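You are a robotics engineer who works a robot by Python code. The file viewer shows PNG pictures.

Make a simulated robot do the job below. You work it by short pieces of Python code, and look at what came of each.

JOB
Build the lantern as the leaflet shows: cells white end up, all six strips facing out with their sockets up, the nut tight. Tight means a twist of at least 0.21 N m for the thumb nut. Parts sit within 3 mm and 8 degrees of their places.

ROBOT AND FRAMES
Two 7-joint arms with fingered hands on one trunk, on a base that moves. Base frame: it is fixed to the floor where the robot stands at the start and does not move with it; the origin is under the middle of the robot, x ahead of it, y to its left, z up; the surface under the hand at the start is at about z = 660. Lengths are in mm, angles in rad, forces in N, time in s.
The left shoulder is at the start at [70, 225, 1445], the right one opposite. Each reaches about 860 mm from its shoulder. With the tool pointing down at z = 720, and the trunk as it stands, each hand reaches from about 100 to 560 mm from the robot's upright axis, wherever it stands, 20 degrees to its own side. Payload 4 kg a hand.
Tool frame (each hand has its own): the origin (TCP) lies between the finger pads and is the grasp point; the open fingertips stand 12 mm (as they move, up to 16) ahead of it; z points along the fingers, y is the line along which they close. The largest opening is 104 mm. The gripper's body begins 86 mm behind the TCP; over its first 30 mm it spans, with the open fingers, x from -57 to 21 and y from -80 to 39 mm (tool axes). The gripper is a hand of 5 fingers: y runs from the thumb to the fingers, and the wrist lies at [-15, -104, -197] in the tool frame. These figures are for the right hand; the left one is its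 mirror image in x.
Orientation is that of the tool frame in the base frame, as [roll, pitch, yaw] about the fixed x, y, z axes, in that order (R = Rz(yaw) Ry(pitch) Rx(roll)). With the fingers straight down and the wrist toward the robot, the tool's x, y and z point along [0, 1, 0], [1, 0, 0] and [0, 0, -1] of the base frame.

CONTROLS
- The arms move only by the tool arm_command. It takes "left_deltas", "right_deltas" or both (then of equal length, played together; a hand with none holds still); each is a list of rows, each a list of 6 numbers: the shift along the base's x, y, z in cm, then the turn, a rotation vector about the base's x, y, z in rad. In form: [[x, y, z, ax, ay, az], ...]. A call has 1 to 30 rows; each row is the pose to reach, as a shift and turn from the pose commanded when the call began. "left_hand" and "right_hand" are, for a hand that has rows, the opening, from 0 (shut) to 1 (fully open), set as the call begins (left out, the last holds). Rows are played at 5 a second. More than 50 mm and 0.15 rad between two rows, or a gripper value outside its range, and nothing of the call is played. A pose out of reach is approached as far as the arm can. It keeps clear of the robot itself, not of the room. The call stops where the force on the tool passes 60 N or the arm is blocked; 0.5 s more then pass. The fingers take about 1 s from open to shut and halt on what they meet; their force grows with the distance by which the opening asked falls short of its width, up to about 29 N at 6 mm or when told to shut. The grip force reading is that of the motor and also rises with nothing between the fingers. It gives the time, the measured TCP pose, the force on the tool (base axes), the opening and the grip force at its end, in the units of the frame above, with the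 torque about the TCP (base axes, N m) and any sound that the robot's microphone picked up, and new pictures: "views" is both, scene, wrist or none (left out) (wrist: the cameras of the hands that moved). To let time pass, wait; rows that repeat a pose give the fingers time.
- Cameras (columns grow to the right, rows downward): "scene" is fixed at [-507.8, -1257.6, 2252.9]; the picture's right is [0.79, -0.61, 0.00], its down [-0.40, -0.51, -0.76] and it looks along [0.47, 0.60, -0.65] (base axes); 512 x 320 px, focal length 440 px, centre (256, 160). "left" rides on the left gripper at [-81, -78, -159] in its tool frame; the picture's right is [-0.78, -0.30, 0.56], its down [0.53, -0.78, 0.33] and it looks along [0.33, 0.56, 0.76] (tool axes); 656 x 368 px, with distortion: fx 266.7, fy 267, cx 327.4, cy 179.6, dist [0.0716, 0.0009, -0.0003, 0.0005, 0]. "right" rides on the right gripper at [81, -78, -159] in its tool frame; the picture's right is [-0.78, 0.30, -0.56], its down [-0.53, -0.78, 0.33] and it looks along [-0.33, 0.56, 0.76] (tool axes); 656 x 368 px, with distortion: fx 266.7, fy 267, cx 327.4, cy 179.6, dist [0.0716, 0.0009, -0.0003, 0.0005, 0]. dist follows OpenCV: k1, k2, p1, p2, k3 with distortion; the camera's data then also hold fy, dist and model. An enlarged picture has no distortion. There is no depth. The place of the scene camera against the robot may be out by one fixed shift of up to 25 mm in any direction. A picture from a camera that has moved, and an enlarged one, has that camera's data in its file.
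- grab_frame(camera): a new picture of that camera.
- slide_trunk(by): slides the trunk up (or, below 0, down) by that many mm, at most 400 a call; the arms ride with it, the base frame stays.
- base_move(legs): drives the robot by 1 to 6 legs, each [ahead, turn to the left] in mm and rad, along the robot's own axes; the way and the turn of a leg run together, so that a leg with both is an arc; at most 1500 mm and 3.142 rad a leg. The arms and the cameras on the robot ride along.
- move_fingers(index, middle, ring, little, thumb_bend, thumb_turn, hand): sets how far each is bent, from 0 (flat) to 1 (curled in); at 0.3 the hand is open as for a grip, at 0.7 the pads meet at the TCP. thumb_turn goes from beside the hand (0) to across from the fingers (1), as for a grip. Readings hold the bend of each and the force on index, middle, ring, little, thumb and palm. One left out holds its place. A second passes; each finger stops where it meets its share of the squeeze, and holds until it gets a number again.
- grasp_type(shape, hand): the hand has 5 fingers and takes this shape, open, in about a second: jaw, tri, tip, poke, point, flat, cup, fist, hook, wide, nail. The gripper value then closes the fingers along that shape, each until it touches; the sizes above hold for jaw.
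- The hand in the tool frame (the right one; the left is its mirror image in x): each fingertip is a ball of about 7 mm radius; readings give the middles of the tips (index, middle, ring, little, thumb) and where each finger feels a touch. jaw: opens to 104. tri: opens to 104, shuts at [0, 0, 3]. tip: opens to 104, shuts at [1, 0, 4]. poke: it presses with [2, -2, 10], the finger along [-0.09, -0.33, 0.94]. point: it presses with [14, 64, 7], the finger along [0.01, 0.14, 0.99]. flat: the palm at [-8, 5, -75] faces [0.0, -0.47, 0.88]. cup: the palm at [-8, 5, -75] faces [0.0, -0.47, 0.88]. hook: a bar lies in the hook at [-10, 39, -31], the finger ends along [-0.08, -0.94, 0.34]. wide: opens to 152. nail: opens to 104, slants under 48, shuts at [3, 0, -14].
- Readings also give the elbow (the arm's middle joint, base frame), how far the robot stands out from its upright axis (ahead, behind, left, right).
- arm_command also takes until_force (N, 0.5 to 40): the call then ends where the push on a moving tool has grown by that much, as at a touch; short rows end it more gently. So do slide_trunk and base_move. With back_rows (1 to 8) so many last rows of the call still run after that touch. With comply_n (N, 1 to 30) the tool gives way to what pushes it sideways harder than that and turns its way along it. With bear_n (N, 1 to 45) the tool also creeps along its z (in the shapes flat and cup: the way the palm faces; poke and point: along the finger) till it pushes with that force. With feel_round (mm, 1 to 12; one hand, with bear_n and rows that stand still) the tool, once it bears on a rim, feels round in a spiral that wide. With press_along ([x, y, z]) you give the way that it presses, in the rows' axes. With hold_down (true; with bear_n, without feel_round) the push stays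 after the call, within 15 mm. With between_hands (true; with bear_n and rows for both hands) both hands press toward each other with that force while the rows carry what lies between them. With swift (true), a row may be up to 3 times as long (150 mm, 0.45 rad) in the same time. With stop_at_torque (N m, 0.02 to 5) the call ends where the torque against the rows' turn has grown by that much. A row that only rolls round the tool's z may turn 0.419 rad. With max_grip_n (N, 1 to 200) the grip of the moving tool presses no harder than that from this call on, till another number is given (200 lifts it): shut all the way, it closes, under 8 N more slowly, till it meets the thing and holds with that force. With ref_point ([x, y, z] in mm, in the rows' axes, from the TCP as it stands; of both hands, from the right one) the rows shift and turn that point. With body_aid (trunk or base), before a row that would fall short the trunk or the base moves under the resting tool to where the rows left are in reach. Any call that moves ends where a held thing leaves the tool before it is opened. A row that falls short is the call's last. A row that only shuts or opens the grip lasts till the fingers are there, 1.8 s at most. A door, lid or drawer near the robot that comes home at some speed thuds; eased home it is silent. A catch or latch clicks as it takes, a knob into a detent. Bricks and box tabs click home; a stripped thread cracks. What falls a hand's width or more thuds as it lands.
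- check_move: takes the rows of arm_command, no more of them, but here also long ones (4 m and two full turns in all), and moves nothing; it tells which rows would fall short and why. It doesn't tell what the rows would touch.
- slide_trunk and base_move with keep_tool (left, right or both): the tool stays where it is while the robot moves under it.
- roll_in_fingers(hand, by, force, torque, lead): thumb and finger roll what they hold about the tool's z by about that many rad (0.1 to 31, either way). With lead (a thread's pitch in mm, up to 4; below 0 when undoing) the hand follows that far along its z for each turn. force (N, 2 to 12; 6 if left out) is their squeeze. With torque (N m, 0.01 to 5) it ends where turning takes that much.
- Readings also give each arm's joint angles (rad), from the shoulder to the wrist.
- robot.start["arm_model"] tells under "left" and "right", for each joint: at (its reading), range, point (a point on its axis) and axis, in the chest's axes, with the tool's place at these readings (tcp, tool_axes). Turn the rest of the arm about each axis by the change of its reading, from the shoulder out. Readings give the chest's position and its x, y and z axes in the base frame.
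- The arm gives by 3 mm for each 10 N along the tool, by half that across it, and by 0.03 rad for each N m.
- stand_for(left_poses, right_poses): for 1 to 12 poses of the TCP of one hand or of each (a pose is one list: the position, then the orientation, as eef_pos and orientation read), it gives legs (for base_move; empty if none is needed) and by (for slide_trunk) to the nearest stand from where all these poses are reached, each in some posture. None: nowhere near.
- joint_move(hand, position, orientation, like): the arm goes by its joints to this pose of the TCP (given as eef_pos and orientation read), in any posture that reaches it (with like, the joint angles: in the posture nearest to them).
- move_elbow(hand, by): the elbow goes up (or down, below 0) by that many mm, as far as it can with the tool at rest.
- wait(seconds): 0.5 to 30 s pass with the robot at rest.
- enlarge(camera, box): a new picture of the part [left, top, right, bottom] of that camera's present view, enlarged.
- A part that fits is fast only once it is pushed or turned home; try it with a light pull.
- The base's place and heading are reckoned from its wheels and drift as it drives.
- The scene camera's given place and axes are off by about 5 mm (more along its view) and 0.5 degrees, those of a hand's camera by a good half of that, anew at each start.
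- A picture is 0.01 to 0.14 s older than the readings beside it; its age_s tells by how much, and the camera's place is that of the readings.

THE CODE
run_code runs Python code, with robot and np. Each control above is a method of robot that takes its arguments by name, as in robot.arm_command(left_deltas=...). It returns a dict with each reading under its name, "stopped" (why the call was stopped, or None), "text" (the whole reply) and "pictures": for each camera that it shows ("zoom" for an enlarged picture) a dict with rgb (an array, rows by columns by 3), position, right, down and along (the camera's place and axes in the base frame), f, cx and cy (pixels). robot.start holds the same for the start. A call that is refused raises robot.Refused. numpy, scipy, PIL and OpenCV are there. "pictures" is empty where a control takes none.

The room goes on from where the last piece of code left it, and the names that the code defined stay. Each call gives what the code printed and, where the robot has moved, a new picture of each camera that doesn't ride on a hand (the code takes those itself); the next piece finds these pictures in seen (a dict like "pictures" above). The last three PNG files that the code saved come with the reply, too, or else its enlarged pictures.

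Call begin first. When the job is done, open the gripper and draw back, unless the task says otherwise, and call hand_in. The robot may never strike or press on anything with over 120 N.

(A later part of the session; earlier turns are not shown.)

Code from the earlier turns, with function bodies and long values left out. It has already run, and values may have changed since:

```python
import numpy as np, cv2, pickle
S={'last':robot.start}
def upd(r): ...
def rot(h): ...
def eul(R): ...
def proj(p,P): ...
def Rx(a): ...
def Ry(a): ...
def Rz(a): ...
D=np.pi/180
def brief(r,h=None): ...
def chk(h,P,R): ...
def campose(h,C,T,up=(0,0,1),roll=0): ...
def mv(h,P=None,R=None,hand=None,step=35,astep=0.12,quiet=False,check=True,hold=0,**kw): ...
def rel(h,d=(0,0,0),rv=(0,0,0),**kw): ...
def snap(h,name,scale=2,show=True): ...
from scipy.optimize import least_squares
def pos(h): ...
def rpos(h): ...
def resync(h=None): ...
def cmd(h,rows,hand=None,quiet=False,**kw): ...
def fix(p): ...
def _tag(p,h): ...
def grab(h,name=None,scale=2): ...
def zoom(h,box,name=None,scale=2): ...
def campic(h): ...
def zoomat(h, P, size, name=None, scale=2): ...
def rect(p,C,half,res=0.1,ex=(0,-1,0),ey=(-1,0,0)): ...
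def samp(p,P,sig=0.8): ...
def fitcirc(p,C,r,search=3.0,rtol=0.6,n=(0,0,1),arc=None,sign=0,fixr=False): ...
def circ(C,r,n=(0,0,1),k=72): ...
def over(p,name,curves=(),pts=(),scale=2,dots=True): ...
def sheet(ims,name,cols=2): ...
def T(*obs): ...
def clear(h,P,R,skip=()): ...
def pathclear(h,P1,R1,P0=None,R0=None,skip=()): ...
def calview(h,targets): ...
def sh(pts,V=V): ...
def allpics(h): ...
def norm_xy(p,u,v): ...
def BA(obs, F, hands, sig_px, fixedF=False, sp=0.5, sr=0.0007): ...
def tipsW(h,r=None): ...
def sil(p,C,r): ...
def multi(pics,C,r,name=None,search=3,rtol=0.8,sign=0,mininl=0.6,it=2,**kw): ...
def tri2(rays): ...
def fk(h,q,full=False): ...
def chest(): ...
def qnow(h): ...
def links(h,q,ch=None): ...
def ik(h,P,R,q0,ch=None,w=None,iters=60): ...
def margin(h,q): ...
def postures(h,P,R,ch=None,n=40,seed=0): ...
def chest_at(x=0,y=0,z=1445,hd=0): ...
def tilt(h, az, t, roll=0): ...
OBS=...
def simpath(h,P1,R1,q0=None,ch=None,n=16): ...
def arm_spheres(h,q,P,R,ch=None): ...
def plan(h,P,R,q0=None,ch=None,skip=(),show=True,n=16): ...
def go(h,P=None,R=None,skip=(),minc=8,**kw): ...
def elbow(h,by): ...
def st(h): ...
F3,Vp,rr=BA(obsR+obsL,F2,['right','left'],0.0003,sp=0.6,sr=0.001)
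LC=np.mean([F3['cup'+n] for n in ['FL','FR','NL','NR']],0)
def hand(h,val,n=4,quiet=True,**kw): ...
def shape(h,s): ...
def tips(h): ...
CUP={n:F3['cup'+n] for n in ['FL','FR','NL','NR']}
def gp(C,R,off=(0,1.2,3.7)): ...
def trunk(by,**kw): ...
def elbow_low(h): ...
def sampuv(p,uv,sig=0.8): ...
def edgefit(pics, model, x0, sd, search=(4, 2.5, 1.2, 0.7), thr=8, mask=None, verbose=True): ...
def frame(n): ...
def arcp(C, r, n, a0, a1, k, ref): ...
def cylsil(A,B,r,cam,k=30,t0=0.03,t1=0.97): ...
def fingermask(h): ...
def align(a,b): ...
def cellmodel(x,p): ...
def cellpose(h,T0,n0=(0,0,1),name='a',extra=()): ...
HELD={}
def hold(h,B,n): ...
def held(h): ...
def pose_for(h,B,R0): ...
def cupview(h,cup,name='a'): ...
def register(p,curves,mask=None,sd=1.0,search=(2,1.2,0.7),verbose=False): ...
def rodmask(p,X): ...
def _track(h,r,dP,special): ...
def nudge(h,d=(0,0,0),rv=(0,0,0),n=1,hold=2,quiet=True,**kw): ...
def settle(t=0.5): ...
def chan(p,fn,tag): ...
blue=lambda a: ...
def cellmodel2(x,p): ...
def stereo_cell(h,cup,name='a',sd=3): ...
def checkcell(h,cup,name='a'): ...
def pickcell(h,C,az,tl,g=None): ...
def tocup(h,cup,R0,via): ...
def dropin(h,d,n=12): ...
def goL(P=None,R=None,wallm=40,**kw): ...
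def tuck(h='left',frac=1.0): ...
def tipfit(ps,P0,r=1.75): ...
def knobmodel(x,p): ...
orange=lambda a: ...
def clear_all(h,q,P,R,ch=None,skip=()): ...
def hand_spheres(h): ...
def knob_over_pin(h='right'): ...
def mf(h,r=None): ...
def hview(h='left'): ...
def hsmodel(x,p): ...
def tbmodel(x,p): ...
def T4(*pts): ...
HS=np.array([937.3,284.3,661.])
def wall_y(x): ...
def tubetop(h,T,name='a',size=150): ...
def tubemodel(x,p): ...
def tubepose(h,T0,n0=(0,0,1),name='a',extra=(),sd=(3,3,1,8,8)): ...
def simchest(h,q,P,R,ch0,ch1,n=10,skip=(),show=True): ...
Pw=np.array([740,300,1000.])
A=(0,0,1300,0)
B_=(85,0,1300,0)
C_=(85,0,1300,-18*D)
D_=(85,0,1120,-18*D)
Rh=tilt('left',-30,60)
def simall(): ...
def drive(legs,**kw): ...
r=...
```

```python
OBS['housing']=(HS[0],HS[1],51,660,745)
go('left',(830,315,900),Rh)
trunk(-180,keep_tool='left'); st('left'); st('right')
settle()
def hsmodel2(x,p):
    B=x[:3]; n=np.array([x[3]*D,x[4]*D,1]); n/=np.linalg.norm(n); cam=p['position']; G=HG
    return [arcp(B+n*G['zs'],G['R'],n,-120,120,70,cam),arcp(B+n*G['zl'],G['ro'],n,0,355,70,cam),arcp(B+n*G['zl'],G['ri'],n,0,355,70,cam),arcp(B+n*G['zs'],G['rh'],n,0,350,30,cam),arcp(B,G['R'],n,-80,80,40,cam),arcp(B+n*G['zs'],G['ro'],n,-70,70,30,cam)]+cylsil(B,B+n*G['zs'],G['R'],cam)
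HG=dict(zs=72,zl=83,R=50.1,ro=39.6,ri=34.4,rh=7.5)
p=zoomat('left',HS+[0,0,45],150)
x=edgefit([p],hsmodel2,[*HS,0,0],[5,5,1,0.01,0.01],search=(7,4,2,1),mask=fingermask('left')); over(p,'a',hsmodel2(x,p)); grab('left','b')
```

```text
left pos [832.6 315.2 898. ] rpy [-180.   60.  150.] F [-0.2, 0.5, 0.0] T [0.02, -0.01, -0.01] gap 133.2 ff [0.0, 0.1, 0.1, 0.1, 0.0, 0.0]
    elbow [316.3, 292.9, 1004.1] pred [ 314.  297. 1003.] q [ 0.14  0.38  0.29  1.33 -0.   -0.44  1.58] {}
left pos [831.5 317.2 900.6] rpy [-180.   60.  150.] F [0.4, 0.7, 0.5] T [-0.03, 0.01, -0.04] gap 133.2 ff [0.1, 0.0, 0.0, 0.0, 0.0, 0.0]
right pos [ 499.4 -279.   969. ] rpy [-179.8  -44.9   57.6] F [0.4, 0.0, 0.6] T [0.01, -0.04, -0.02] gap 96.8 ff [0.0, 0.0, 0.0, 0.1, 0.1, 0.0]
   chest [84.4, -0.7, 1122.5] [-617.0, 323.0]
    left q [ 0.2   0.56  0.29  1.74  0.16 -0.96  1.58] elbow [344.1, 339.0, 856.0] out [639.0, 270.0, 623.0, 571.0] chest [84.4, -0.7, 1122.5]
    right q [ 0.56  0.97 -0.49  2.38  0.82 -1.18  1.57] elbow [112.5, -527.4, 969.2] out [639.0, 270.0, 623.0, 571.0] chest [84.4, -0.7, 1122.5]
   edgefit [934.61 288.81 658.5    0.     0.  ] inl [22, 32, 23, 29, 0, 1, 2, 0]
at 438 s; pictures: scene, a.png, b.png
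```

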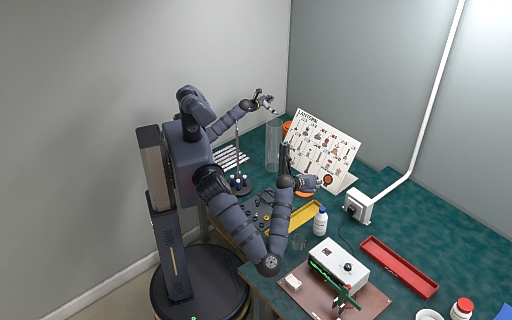

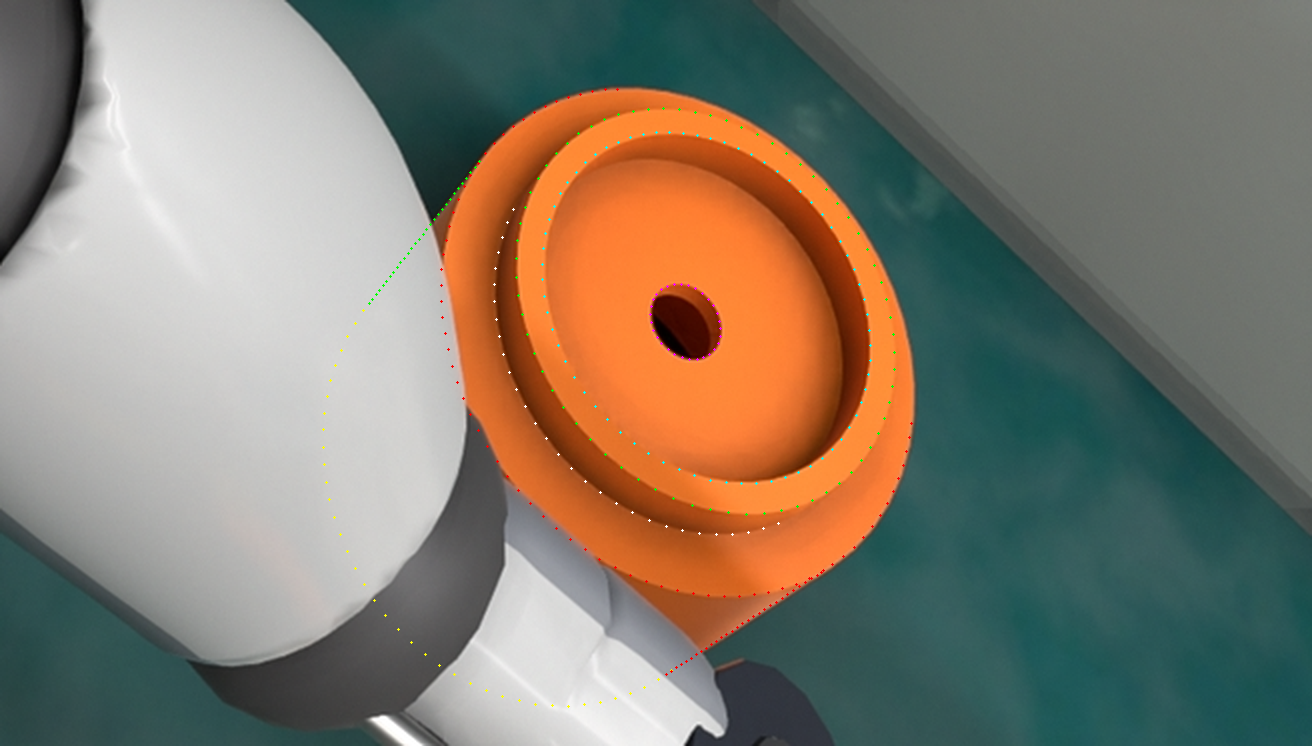

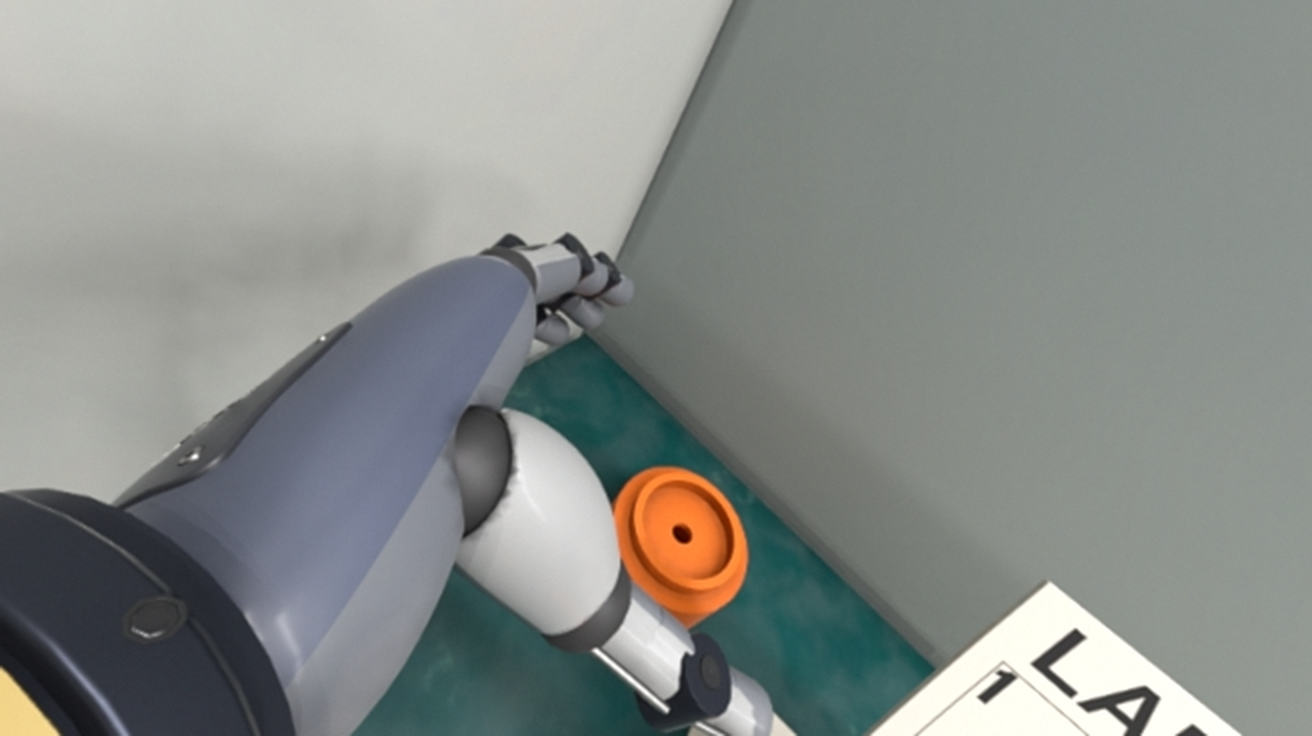

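```python
HS=np.array([933.5,288.8,661]); OBS['housing']=(HS[0],HS[1],51,660,745); uh=np.array([np.cos(-30*D),np.sin(-30*D),0])
go('left',(915,305,820),Rh,quiet=True)
go('left',HS+5*uh+[0,0,135],Rh); settle()
p=zoomat('left',HS+[0,0,55],150)
def hsfree(x,p):
    global HG
    HG=dict(zs=x[5],zl=x[6],R=x[7],ro=x[8],ri=x[9],rh=x[10]); return hsmodel2(x,p)
x=edgefit([p],hsfree,[*HS,0,0,72,83,50.1,39.6,34.4,7.5],[3,3,0.7,0.01,0.01,0.7,1,0.2,0.5,0.5,0.3],search=(3,2,1,0.7),mask=fingermask('left')); over(p,'a',hsfree(x,p)); print(HG)
```

```text
left pos [936.6 287.  798. ] rpy [180.   59.9 150. ] F [0.1, -0.4, 0.8] T [0.01, 0.03, -0.01] gap 133.2 ff [0.0, 0.1, 0.0, 0.1, 0.0, 0.0]
    elbow [419.6, 277.7, 872.3] pred [421. 271. 873.] q [ 0.52  0.43  0.14  1.07 -0.03 -0.54  1.59] {'housing': 32}
   edgefit [933.84 289.36 660.69  -0.    -0.    71.74  82.94  49.89  41.04  33.55   7.5 ] inl [4, 10, 19, 0, 1, 0, 3, 0]
{'zs': np.float64(71.74164916878392), 'zl': np.float64(82.93605648615004), 'R': np.float64(49.88933659443549), 'ro': np.float64(41.04258463972632), 'ri': np.float64(33.550062381310624), 'rh': np.float64(7.5)}
at 444 s; pictures: scene, a.png
```

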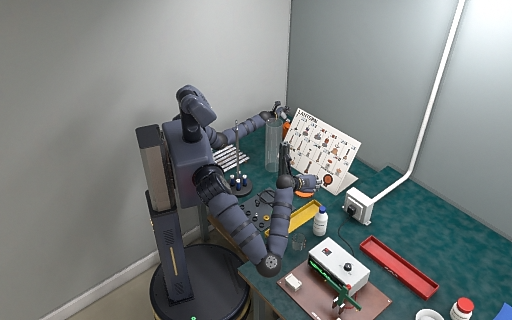

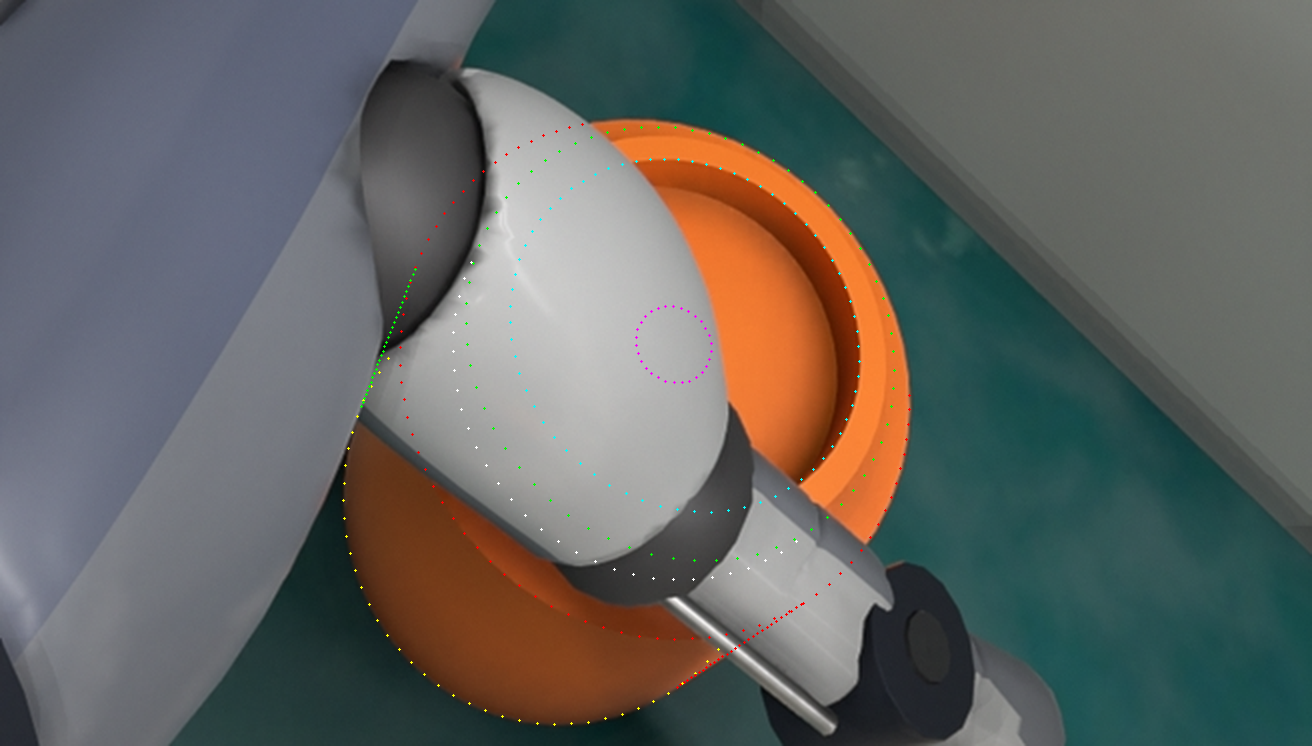

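```python
HG=dict(zs=72,zl=83,R=50.0,ro=39.6,ri=34.0,rh=7.5)
r=go('left',HS+4*uh+[0,0,54],Rh,step=12,until_force=3,skip=('housing',)); tips('left')
if not r['stopped']:
    hand('left',0,n=10,max_grip_n=16); tips('left'); F0=mf('left'); print(F0,S['last']['left_wrist_torque'])
    p0=zoomat('left',HS+[0,0,65],150)
    x0=edgefit([p0],hsmodel2,[*HS,0,0],[3,3,1,2,2],search=(4,2,1,0.7),mask=fingermask('left'))
    r=nudge('left',(0,0,25),n=6,hold=5); print('force',mf('left'),r['left_wrist_torque']); tips('left')
    p=zoomat('left',HS+[0,0,90],150)
    x=edgefit([p],hsmodel2,x0+[0,0,25,0,0],[3,3,2,4,4],search=(4,2,1,0.7),mask=fingermask('left')); sheet([over(p0,None,hsmodel2(x0,p0),scale=1.5),over(p,None,hsmodel2(x,p),scale=1.5)],'s')
```

```text
left pos [938.4 286.8 717.2] rpy [179.9  59.9 149.8] F [-0.1, -0.1, 0.2] T [-0.01, 0.01, 0.0] gap 133.2 ff [0.0, 0.0, 0.0, 0.0, 0.1, 0.0]
    elbow [432.6, 251.8, 877.9] pred [430. 253. 875.] q [ 0.58  0.36  0.21  0.75 -0.16 -0.26  1.61] {'table': 22}
   gap 133.2 tips [[-6.4, 73.3, -6.2], [11.0, 73.6, -5.1], [26.0, 74.1, -8.3], [43.3, 71.3, -30.1], [0.4, -72.9, -7.3]] F [0.0, 0.0, 0.0, 0.0, 0.1, 0.0] bend [0.22, 0.22, 0.2, 0.11, 0.0, 1.0]
   gap 98.1 tips [[-6.8, 61.1, 2.2], [10.6, 54.2, 4.1], [26.8, 52.4, 0.9], [41.9, 46.4, -14.3], [-0.6, -58.8, 2.4]] F [19.6, 4.5, 1.7, 0.0, 25.4, 0.0] bend [0.28, 0.34, 0.36, 0.4, 0.32, 0.98]
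[-0.63  0.95  1.82] [0.24, -0.12, 0.17]
   edgefit [934.96 287.51 661.38   1.65   0.41] inl [35, 60, 62, 30, 2, 11, 9, 5]
force [ 0.02  0.15 -1.17] [0.01, -0.01, 0.02]
   gap 96.1 tips [[-5.7, 49.4, 6.6], [10.7, 53.2, 3.9], [27.8, 48.9, 1.2], [43.2, 49.1, -14.9], [-0.3, -53.5, 3.4]] F [4.5, 6.7, 2.9, 0.0, 12.2, 0.0] bend [0.35, 0.35, 0.38, 0.39, 0.32, 0.98]
   edgefit [932.51 286.58 682.02   5.56   0.88] inl [11, 10, 21, 1, 0, 5, 0, 1]
at 457 s; pictures: scene, s.png
```

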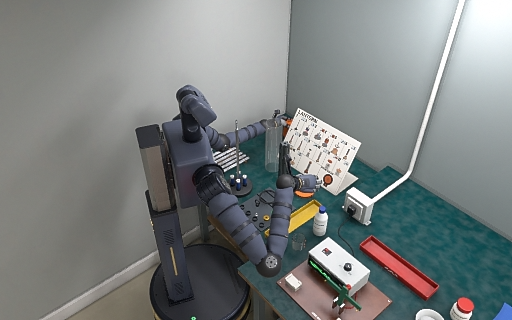

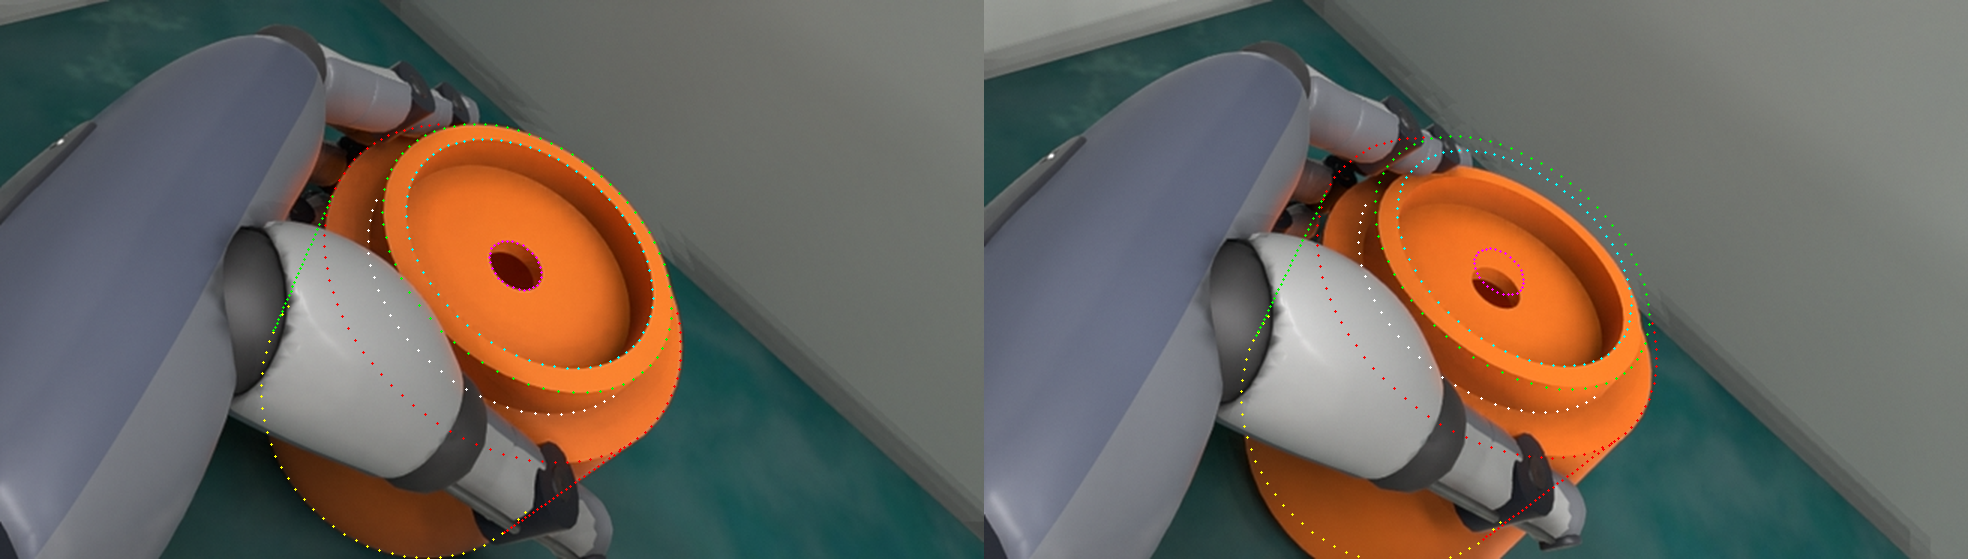

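```python
print(S['last'].get('left_touch'))
def hsinit(p,B0,n0,pts):
    # pts: hole, and points on the lip's outer rim (zoom pixels)
    def res(x):
        cur=hsmodel2(x,p); out=list(proj(p,cur[3][:-1].mean(0))-np.array(pts[0]))
        rim=proj(p,circ(cur[1].mean(0),HG['ro'],[x[3]*D,x[4]*D,1],720))
        out+=[np.linalg.norm(rim-np.array(q),axis=1).min() for q in pts[1:]]
        return np.r_[out,(x[:3]-B0)/10]
    return least_squares(res,[*B0,*n0],diff_step=1e-3,x_scale=1).x
pts=[((1497-984)/1.5,288/1.5)]+[((u-984)/1.5,v/1.5) for u,v in [(1378,215),(1440,167),(1560,205),(1639,320),(1580,389),(1470,345),(1398,270)]]
xi=hsinit(p,x[:3],(8,-5),pts); print(xi)
x=edgefit([p],hsmodel2,xi,[3,3,3,4,4],search=(3,2,1,0.7),mask=fingermask('left')); over(p,'a',hsmodel2(x,p))
```

```text
[[-5.4, 38.1, -11.2], [9.8, 47.5, 5.3], [25.5, 46.0, 0.8], None, [-0.8, -49.7, -1.8]]
[928.75 279.23 674.28  11.64   5.28]
   edgefit [929.25 279.24 674.32  10.8    5.57] inl [35, 62, 65, 30, 1, 10, 11, 2]
at 457 s; pictures: a.png
```

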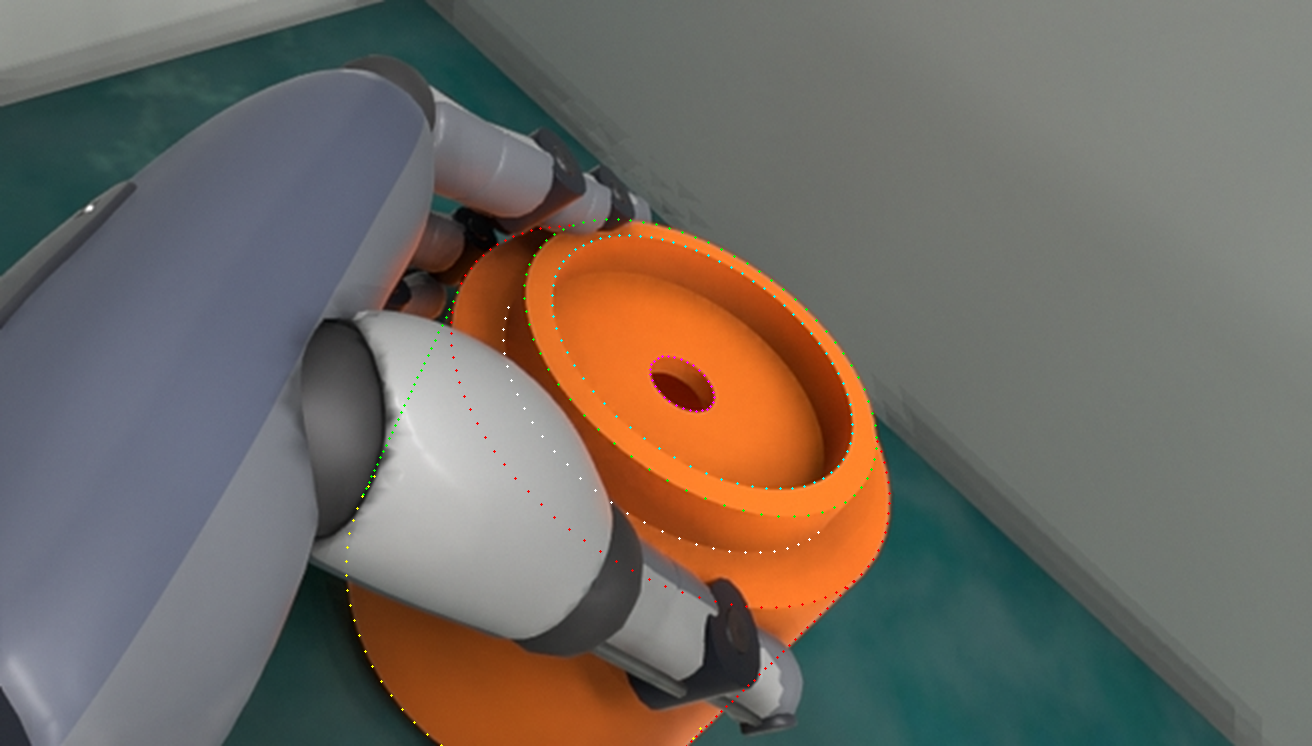

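```python
n=np.array([x[3]*D,x[4]*D,1]); n/=np.linalg.norm(n); hold('left',x[:3],n)
P,R=pose_for('left',[x[0],x[1]+6,670],rot('left')); print(P,np.array(eul(R))/D); plan('left',P,R,skip=('housing',))
go('left',P,R,skip=('housing',),astep=0.04,hold=1)
z0=pos('left')[2]
r=cmd('left',[[0,0,-0.12*k,0,0,0] for k in range(1,14)],until_force=2.5); print('went',z0-pos('left')[2]); tips('left')
B,n=held('left'); p=zoomat('left',B+[0,0,65],150)
x=edgefit([p],hsmodel2,[*B,0,0],[3,3,3,4,4],search=(5,3,2,1,0.7),mask=fingermask('left')); over(p,'a',hsmodel2(x,p))
```

```text
[925.05 286.58 736.08] [156.19  64.47 128.78]
plan left [925.05 286.58 736.08] q [ 0.51  0.24  0.44  0.85 -0.42 -0.06  1.58] elb [409. 223. 851.] err 0.000 marg 0.64 {'rod': 38, 'tube': 45, 'cells': 56, 'table': 39, 'leaf': 60}
left pos [924.8 287.4 737.5] rpy [156.8  64.7 129.5] F [-0.1, 0.2, -1.6] T [-0.03, 0.02, 0.01] gap 97.4 ff [1.7, 7.8, 2.9, 0.0, 11.5, 0.1]
    elbow [410.6, 223.2, 852.6] pred [409. 223. 851.] q [ 0.51  0.24  0.45  0.86 -0.42 -0.06  1.58] {'rod': 38, 'table': 39}
left pos [925.4 286.5 726.7] rpy [156.6  64.6 129.4] F [-0.4, 0.3, 1.1] T [0.05, 0.01, 0.02] gap 97.4 ff [2.2, 7.7, 2.9, 0.0, 11.4, 0.1]
   STOPPED: stopped in row 13 (left hand): the force on the tool changed by as much as was asked; the commanded pose now lies on the row's line, as far along as the tool got
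went 10.088117797294217
   gap 97.4 tips [[-6.0, 49.9, 4.7], [11.1, 52.9, 4.5], [27.1, 50.5, 1.0], [43.2, 49.1, -14.9], [0.2, -54.1, 2.8]] F [2.2, 7.7, 2.9, 0.0, 11.4, 0.1] bend [0.35, 0.34, 0.37, 0.39, 0.19, 0.98]
   edgefit [929.6  285.55 660.7    0.31   0.08] inl [33, 62, 60, 30, 1, 17, 12, 4]
at 464 s; pictures: scene, a.png
```

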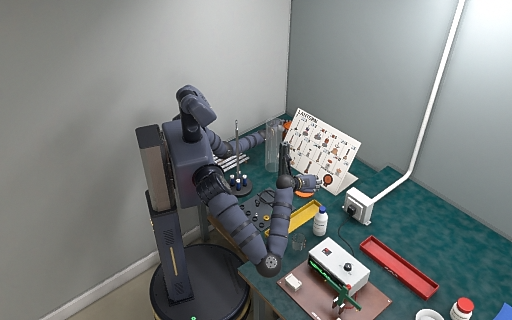

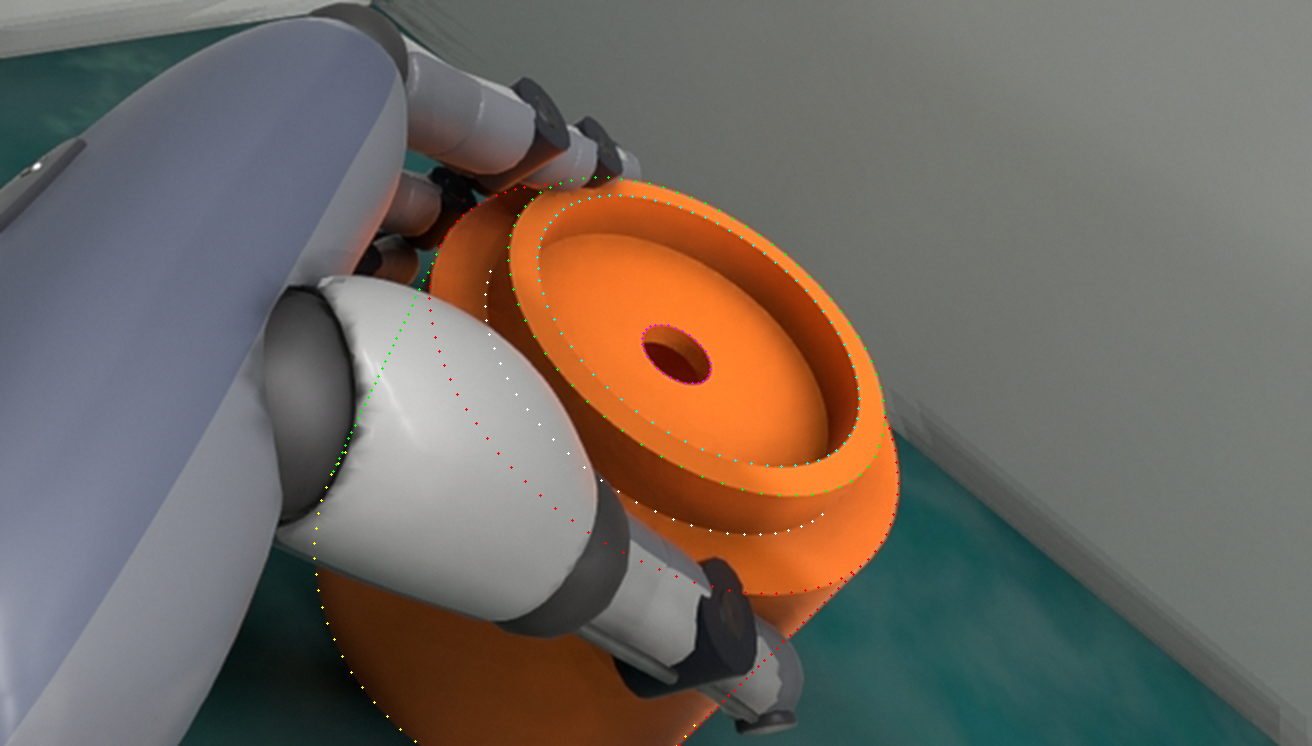

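```python
HS=np.array([x[0],x[1],661]); OBS['housing']=(HS[0],HS[1],51,660,745)
hand('left',0.88,n=7); tips('left')
Rh=tilt('left',-30,55)
go('left',HS-2*uh+[0,0,62],Rh,skip=('housing',),astep=0.06,step=10,until_force=3,quiet=True); settle()
p=zoomat('left',HS+[0,0,65],150)
x=edgefit([p],hsmodel2,[*HS,0,0],[3,3,0.7,0.01,0.01],search=(5,3,2,1,0.7),mask=fingermask('left')); HS[:2]=x[:2]
r=go('left',HS-2*uh+[0,0,42],Rh,skip=('housing','table'),step=6,until_force=2.5); tips('left')
if not r['stopped']:
    hand('left',0,n=10,max_grip_n=16); tips('left'); print(mf('left'),S['last']['left_wrist_torque'],S['last'].get('left_touch'))
    p0=zoomat('left',HS+[0,0,65],150)
    x0=edgefit([p0],hsmodel2,[*HS,0,0],[3,3,1,2,2],search=(4,2,1,0.7),mask=fingermask('left'))
    r=nudge('left',(0,0,12),n=4,hold=5); print('force',mf('left'),r['left_wrist_torque'],S['last'].get('left_touch')); tips('left')
    p=zoomat('left',HS+[0,0,77],150)
    x=edgefit([p],hsmodel2,x0+[0,0,12,0,0],[3,3,2,4,4],search=(6,4,2,1,0.7),mask=fingermask('left')); sheet([over(p0,None,hsmodel2(x0,p0),scale=1.5),over(p,None,hsmodel2(x,p),scale=1.5)],'s')
```

```text
gap 132.6 tips [[-5.8, 72.8, -5.9], [10.8, 74.1, -7.2], [27.9, 74.1, -9.3], [42.3, 71.1, -29.5], [-0.4, -74.6, -6.8]] F [0.0, 0.1, 0.0, 0.1, 0.0, 0.0] bend [0.22, 0.22, 0.2, 0.11, 0.0, 1.0]
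   edgefit [929.15 284.94 661.01   0.     0.  ] inl [40, 54, 57, 30, 0, 9, 14, 3]
left pos [926.  286.3 701.2] rpy [-179.8   54.5  150.1] F [-0.1, -0.4, -0.4] T [-0.01, -0.03, 0.02] gap 132.6 ff [0.1, 0.1, 0.1, 0.1, 0.0, 0.0]
    elbow [426.5, 250.8, 867.8] pred [426. 251. 869.] q [ 0.56  0.35  0.21  0.79 -0.16 -0.35  1.55] {}
   gap 132.6 tips [[-5.8, 72.8, -5.9], [10.8, 74.1, -7.2], [27.9, 74.1, -9.3], [42.3, 71.1, -29.5], [-0.4, -74.6, -6.8]] F [0.1, 0.1, 0.1, 0.1, 0.0, 0.0] bend [0.22, 0.22, 0.2, 0.11, 0.0, 1.0]
   gap 97.1 tips [[-5.5, 51.9, 4.8], [11.2, 49.8, 4.3], [27.8, 46.7, -0.2], [43.1, 46.1, -13.7], [-0.2, -56.5, 1.6]] F [10.5, 8.3, 1.9, 0.0, 21.0, 0.0] bend [0.35, 0.37, 0.4, 0.42, 0.34, 0.98]
[-0.41  0.2  -0.04] [0.04, -0.04, 0.0] [[-8.5, 44.3, -21.4], [10.5, 45.3, 4.3], [26.0, 43.1, 3.0], None, [-3.3, -43.5, -24.7]]
   edgefit [930.95 284.84 659.71  -1.09  -0.03] inl [11, 17, 15, 2, 0, 1, 1, 0]
force [ 0.19  0.01 -1.16] [0.01, 0.02, -0.02] [[-8.1, 44.6, -19.8], [9.4, 44.9, 5.0], [26.2, 43.8, 2.6], None, [-2.7, -43.6, -24.9]]
   gap 97.5 tips [[-5.5, 51.9, 4.8], [11.2, 49.8, 4.3], [27.2, 47.7, 0.7], [43.1, 46.1, -13.7], [-0.2, -56.5, 1.6]] F [9.4, 8.0, 2.4, 0.1, 19.6, 0.0] bend [0.35, 0.37, 0.39, 0.42, 0.34, 0.98]
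   edgefit [932.59 280.66 672.33   0.34  -0.14] inl [50, 68, 61, 30, 0, 28, 18, 9]
at 481 s; pictures: scene, s.png
```

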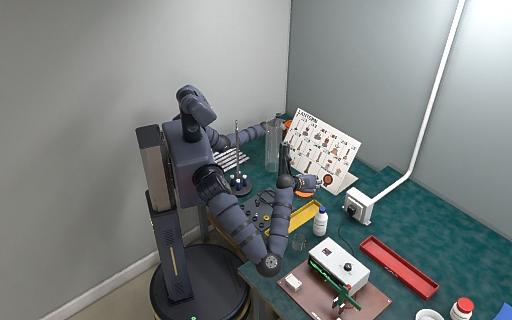

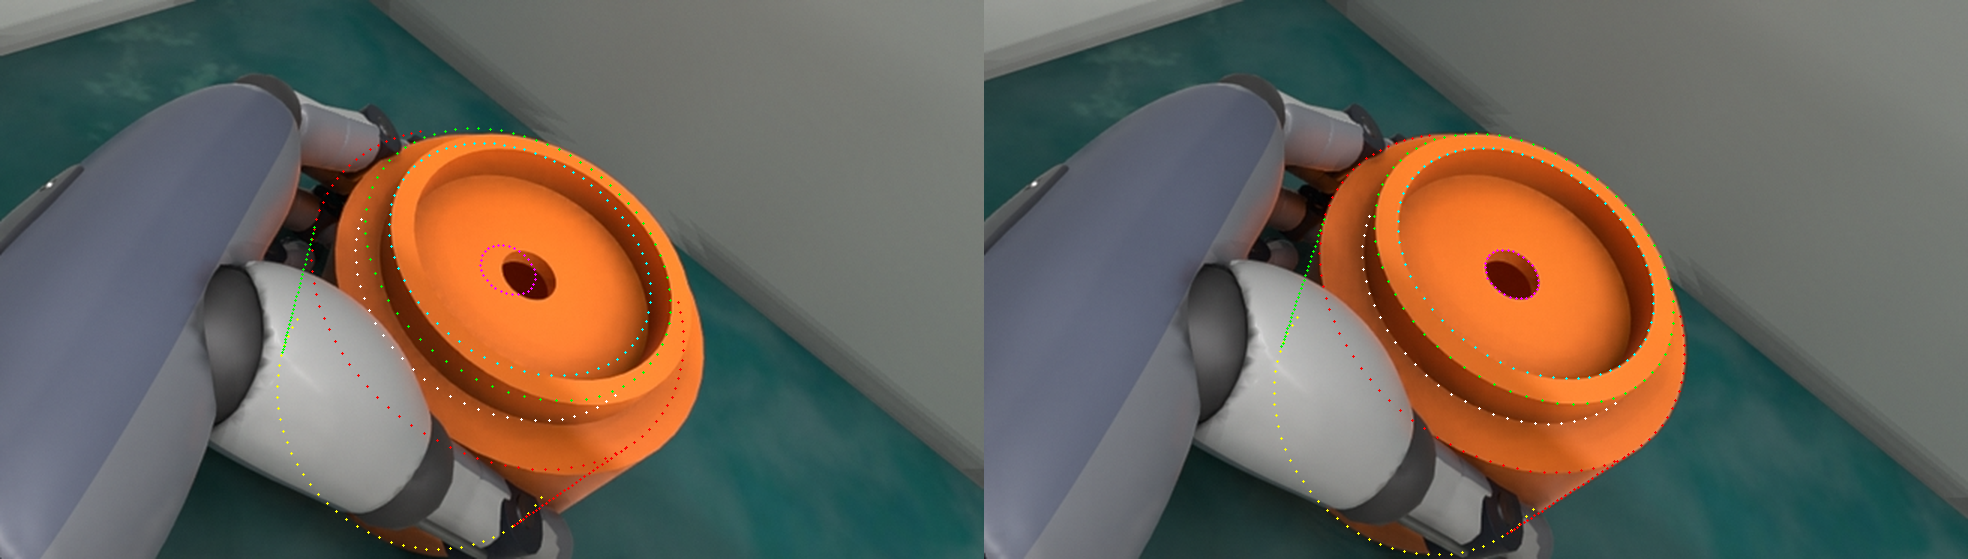

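```python
def hspose(h,B,n,name=None,search=(3,2,1,0.7)):
    p=zoomat(h,B+65*n,150); x=edgefit([p],hsmodel2,[*B,n[0]/D,n[1]/D],[3,3,2,3,3],search=search,mask=fingermask(h))
    if name: over(p,name,hsmodel2(x,p))
    n=np.array([x[3]*D,x[4]*D,1]); n/=np.linalg.norm(n); hold(h,x[:3],n); print('   in tool',HELD[h][0],HELD[h][1]*100); return x[:3],n
B,n=hspose('left',x[:3],np.array([0,0,1.]))
for i in range(2):
    settle(6); B,n=hspose('left',*held('left'),name='a'); tips('left'); print(S['last'].get('left_touch'))
```

```text
edgefit [932.49 280.26 672.34   0.6    0.35] inl [49, 68, 61, 30, 0, 28, 19, 8]
   in tool [29.79 -2.62 30.51] [-81.81   0.85 -57.5 ]
   edgefit [932.13 280.96 671.65   1.14  -0.61] inl [51, 67, 61, 30, 0, 28, 18, 9]
   in tool [30.73 -2.19 30.38] [-82.74  -0.13 -56.16]
   gap 98.0 tips [[-6.2, 52.6, 3.6], [11.4, 50.1, 5.1], [27.2, 47.7, 0.7], [43.1, 46.1, -13.7], [1.1, -56.6, 1.7]] F [8.5, 8.2, 1.7, 0.0, 18.3, 0.0] bend [0.35, 0.37, 0.39, 0.42, 0.33, 0.98]
[[-8.0, 43.8, -18.4], [11.0, 46.1, 5.1], [25.9, 43.8, 4.1], None, [-3.1, -43.5, -25.6]]
   edgefit [931.98 280.85 671.51   1.48  -0.53] inl [52, 67, 61, 30, 0, 28, 19, 9]
   in tool [30.9  -2.36 30.4 ] [-83.     0.29 -55.78]
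   gap 97.9 tips [[-6.2, 52.6, 3.6], [11.4, 50.1, 5.1], [29.3, 48.0, 1.1], [43.1, 46.1, -13.7], [1.1, -56.6, 1.7]] F [8.5, 7.9, 1.7, 0.1, 18.2, 0.0] bend [0.34, 0.37, 0.39, 0.42, 0.33, 0.98]
[[-7.3, 44.2, -18.9], [11.0, 45.3, 5.0], [25.6, 43.8, 3.6], None, [-2.0, -42.9, -25.2]]
at 497 s; pictures: scene, a.png
```

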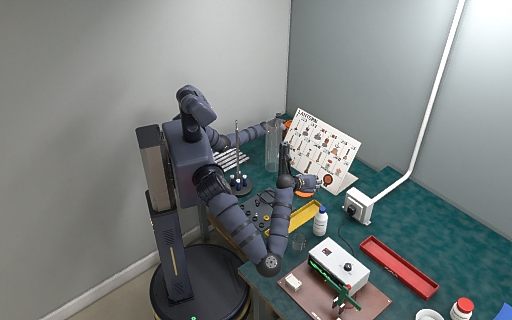

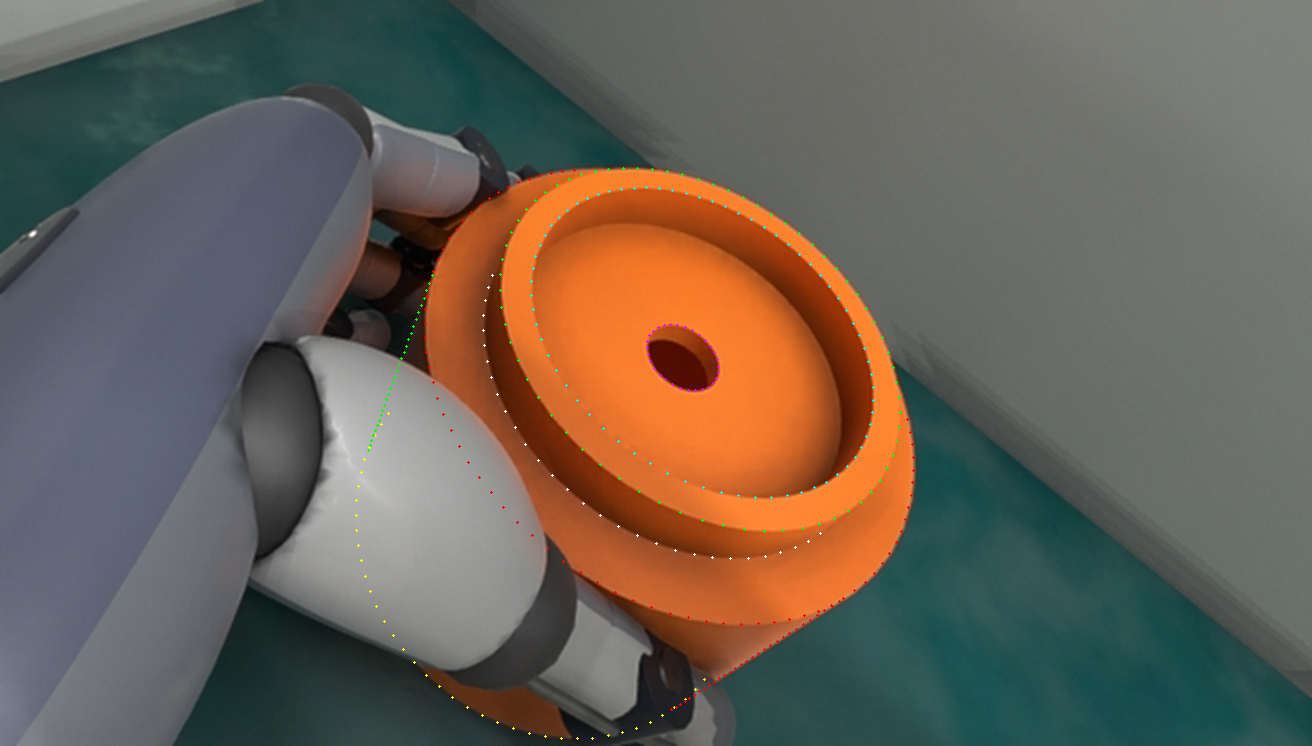

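```python
OBS.pop('housing',None); q=qnow('left')
for B in [(925,292,740),(830,305,740),(735,295,740),(735,295,662)]:
    q,_,_=plan('left',*pose_for('left',B,Rh),q)
```

```text
plan left [919.2  297.94 782.6 ] q [ 0.47  0.42  0.2   1.13 -0.01 -0.6   1.5 ] elb [408. 277. 863.] err 0.000 marg 0.76 {'rod': 62, 'tube': 49, 'table': 15, 'leaf': 47}
plan left [824.2  310.94 782.6 ] q [ 0.13  0.41  0.3   1.56  0.04 -0.73  1.53] elb [317. 306. 826.] err 0.000 marg 0.81 {'tube': 66, 'leaf': 61}
plan left [729.2  300.94 782.6 ] q [-0.16  0.32  0.39  1.9   0.02 -0.79  1.56] elb [225. 307. 811.] err 0.000 marg 0.61 {'tube': 69, 'leaf': 66}
plan left [729.2  300.94 704.6 ] q [-0.16  0.25  0.37  1.69 -0.06 -0.55  1.57] elb [217. 286. 804.] err 0.000 marg 0.61 {'tube': 69, 'table': 6}
at 497 s; pictures: none, as the robot has not moved
```

```python
for B in [(925,292,740),(830,305,740),(735,295,735),(735,295,672)]:
    go('left',*pose_for('left',B,Rh),step=20,quiet=True,skip=('table',))
B,n=hspose('left',*held('left'))
go('left',*pose_for('left',(735,295,668),rot('left')),skip=('table',),quiet=True)
z0=pos('left')[2]
r=cmd('left',[[0,0,-0.12*k,0,0,0] for k in range(1,12)],until_force=2.5); print('went',z0-pos('left')[2]); tips('left')
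B,n=hspose('left',*held('left'),name='a')
if r['stopped'] and B[2]<663.5:
    hand('left',0.88,n=7); go('left',pos('left')+[0,0,110],step=15,skip=('table',))
    HS=np.array([B[0],B[1],661]); OBS['housing']=(HS[0],HS[1],51,660,745)
```

```text
edgefit [735.35 294.39 672.18   0.55  -0.04] inl [54, 66, 70, 30, 0, 29, 19, 11]
   in tool [30.8  -2.8  30.75] [-83.47   0.55 -55.06]
left pos [728.4 301.4 702.5] rpy [179.   56.4 149.3] F [0.2, 0.2, 1.0] T [0.08, 0.02, -0.01] gap 91.1 ff [5.4, 7.8, 1.5, 0.0, 13.5, 0.0]
   STOPPED: stopped in row 10 (left hand): the force on the tool changed by as much as was asked; the commanded pose now lies on the row's line, as far along as the tool got
went 7.9188496954070615
   gap 91.1 tips [[-4.7, 51.7, 3.8], [10.9, 48.2, 4.9], [27.2, 47.2, 0.4], [43.1, 46.1, -13.7], [0.1, -56.7, 1.8]] F [5.4, 7.8, 1.5, 0.0, 13.5, 0.0] bend [0.36, 0.37, 0.39, 0.42, 0.34, 0.98]
   edgefit [735.14 294.97 660.17   0.31  -0.1 ] inl [54, 68, 70, 30, 0, 28, 18, 11]
   in tool [30.6  -3.06 30.39] [-83.63   1.04 -54.82]
left pos [728.6 300.8 813.3] rpy [179.4  56.7 149.7] F [-0.2, 0.8, 0.5] T [-0.01, 0.03, 0.02] gap 133.8 ff [0.0, 0.0, 0.0, 0.1, 0.0, 0.0]
    elbow [231.1, 317.2, 819.5] pred [230. 323. 819.] q [-0.15  0.36  0.39  1.97  0.04 -0.86  1.59] {}
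at 515 s; pictures: scene, a.png
```

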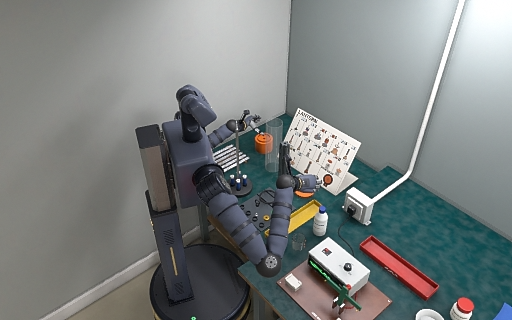

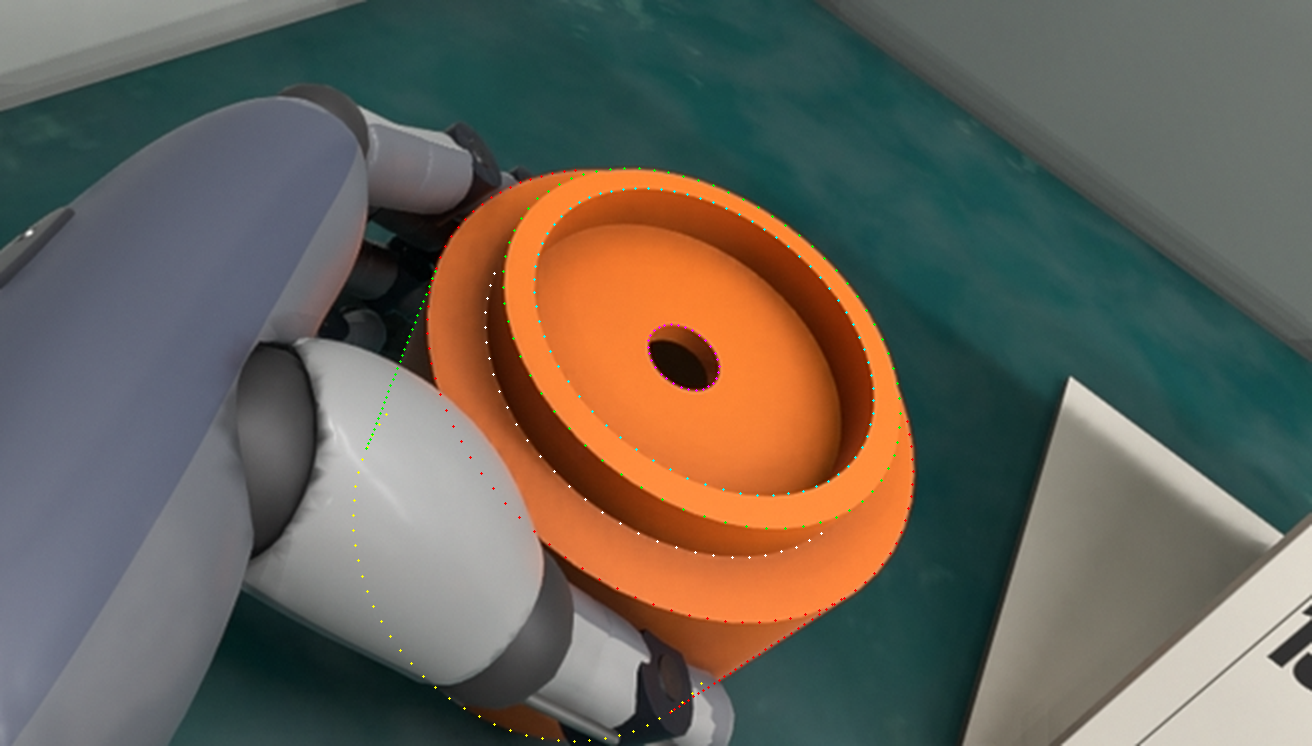

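```python
c0=(84,-1,1122,-0.311); c1=(84,-1,1122,0); c2=(-30,-1,1122,0)
q=simchest('left',qnow('left'),pos('left'),rot('left'),c0,c1); q=simchest('left',q,pos('left'),rot('left'),c1,c2)
qr=qnow('right')
for c in (c0,(84,-1,1122,-0.15),c1,c2):
    ch=chest_at(*c); p_,r_=fk('right',qr); print({k:round(v) for k,v in clear_all('right',qr,ch[0]+ch[1]@p_,ch[1]@r_,ch).items() if v<120})
r=drive([[0,0.311]],keep_tool='left')
if not r['stopped'] and r['left_elbow'][1]<360: r=drive([[-114,0]],keep_tool='left')
```

```text
chest (84, -1, 1122, 0) left q [ 0.18  0.25  0.    1.77 -0.05 -0.87  1.52] elb [232. 306. 811.] err 0.000 {'tube': 53, 'housing': 50}
chest (-30, -1, 1122, 0) left q [ 0.53  0.21 -0.06  1.28 -0.08 -0.72  1.5 ] elb [221. 290. 854.] err 0.000 {'tube': 53, 'housing': 50}
{'bottle': 50}
{'bottle': 104}
{'glass': 88}
{}
left pos [731.3 296.5 812.8] rpy [178.9  56.3 148.7] F [-0.1, 0.3, -0.5] T [0.02, -0.03, -0.02] gap 133.8 ff [0.0, 0.0, 0.0, 0.0, 0.0, 0.0]
right pos [ 564.  -142.1  968.7] rpy [-179.7  -44.7   75.1] F [-0.2, -0.5, 0.3] T [0.03, -0.02, 0.02] gap 96.8 ff [0.0, 0.0, 0.0, 0.0, 0.1, 0.1]
   base [81.6, 0.5, -0.011] chest [85.0, -0.7, 1122.4] elbows [231.9, 303.1, 807.6] [268.4, -494.5, 967.1] [691.0, 270.0, 401.0, 571.0]
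left pos [731.5 295.1 812. ] rpy [178.9  56.3 148.7] F [1.0, -0.3, 0.9] T [0.0, 0.0, -0.03] gap 133.8 ff [0.1, 0.1, 0.0, 0.0, 0.0, 0.1]
right pos [ 450.6 -143.3  969.7] rpy [-179.6  -44.7   74.9] F [0.1, 0.6, 0.0] T [-0.02, 0.0, 0.0] gap 96.8 ff [0.0, 0.0, 0.0, 0.1, 0.1, 0.0]
   base [-34.9, -0.0, -0.01] chest [-29.9, -0.4, 1122.7] elbows [224.6, 285.1, 856.1] [153.6, -493.4, 967.0] [805.0, 270.0, 401.0, 570.0]
at 524 s; pictures: scene
```

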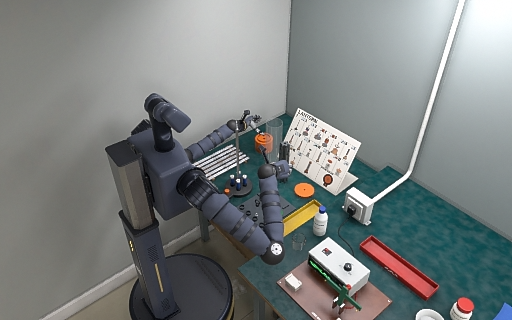

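```python
LM={'cap':[F3['cap'].copy(),4.47,1],'nut':[F3['nut'].copy(),4.5,1],'washer':[F3['washer'].copy(),7.8,-1],'hub':[F3['hub'].copy(),4.42,1]}
def landmarks(h,search=8):
    out={}
    for n,(P,r_,sg) in LM.items():
        try: p=zoomat(h,P,70)
        except ValueError: continue
        if fingermask(h)(p,P[None])[0]: continue
        f=fitcirc(p,P,r_,search=search,rtol=0.2,sign=sg)
        if f and f['inl']>0.9: out[n]=f['c']; print('   ',n,f['c']-P)
    return out
def rigid2(a,b):
    a=np.array(a)[:,:2];b=np.array(b)[:,:2];ca,cb=a.mean(0),b.mean(0);H=(a-ca).T@(b-cb);th=np.arctan2(H[0,1]-H[1,0],H[0,0]+H[1,1]); R=Rz(th); t=np.r_[cb,0]-R@np.r_[ca,0]; return R,t,th
P,R=campose('right',(400,-130,1080),(480,-20,660),up=(1,0,0),roll=-0.1); plan('right',P,R); go('right',P,R); settle()
lm=landmarks('right'); Rr,tr,th=rigid2([LM[n][0] for n in lm],[lm[n] for n in lm]); print(th/D,Rr@LC+tr-LC)
grab('right','a')
p=zoomat('right',LC+[0,0,30],170); over(p,'b',[circ(Rr@c+tr+[0,0,51.5],9.15) for c in CUP.values()]+[circ(Rr@LC+tr-[0,0,14],68)])
```

```text
plan right [399.58 -81.86 891.3 ] q [ 0.61  0.8  -0.66  2.23  1.09 -1.35  1.55] elb [ 186. -456.  936.] err 0.000 marg 0.14 {}
right pos [399.6 -81.2 889.8] rpy [-145.9  -37.1   60.9] F [-0.3, 0.8, -1.1] T [-0.03, -0.01, -0.01] gap 96.8 ff [0.0, 0.0, 0.0, 0.0, 0.0, 0.0]
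    elbow [185.2, -456.6, 934.2] pred [ 186. -456.  936.] q [ 0.6   0.8  -0.66  2.23  1.09 -1.35  1.55] {}
    cap [0.92 0.16 0.  ]
0.0 [0.92 0.16 0.  ]
at 529 s; pictures: scene, a.png, b.png
```

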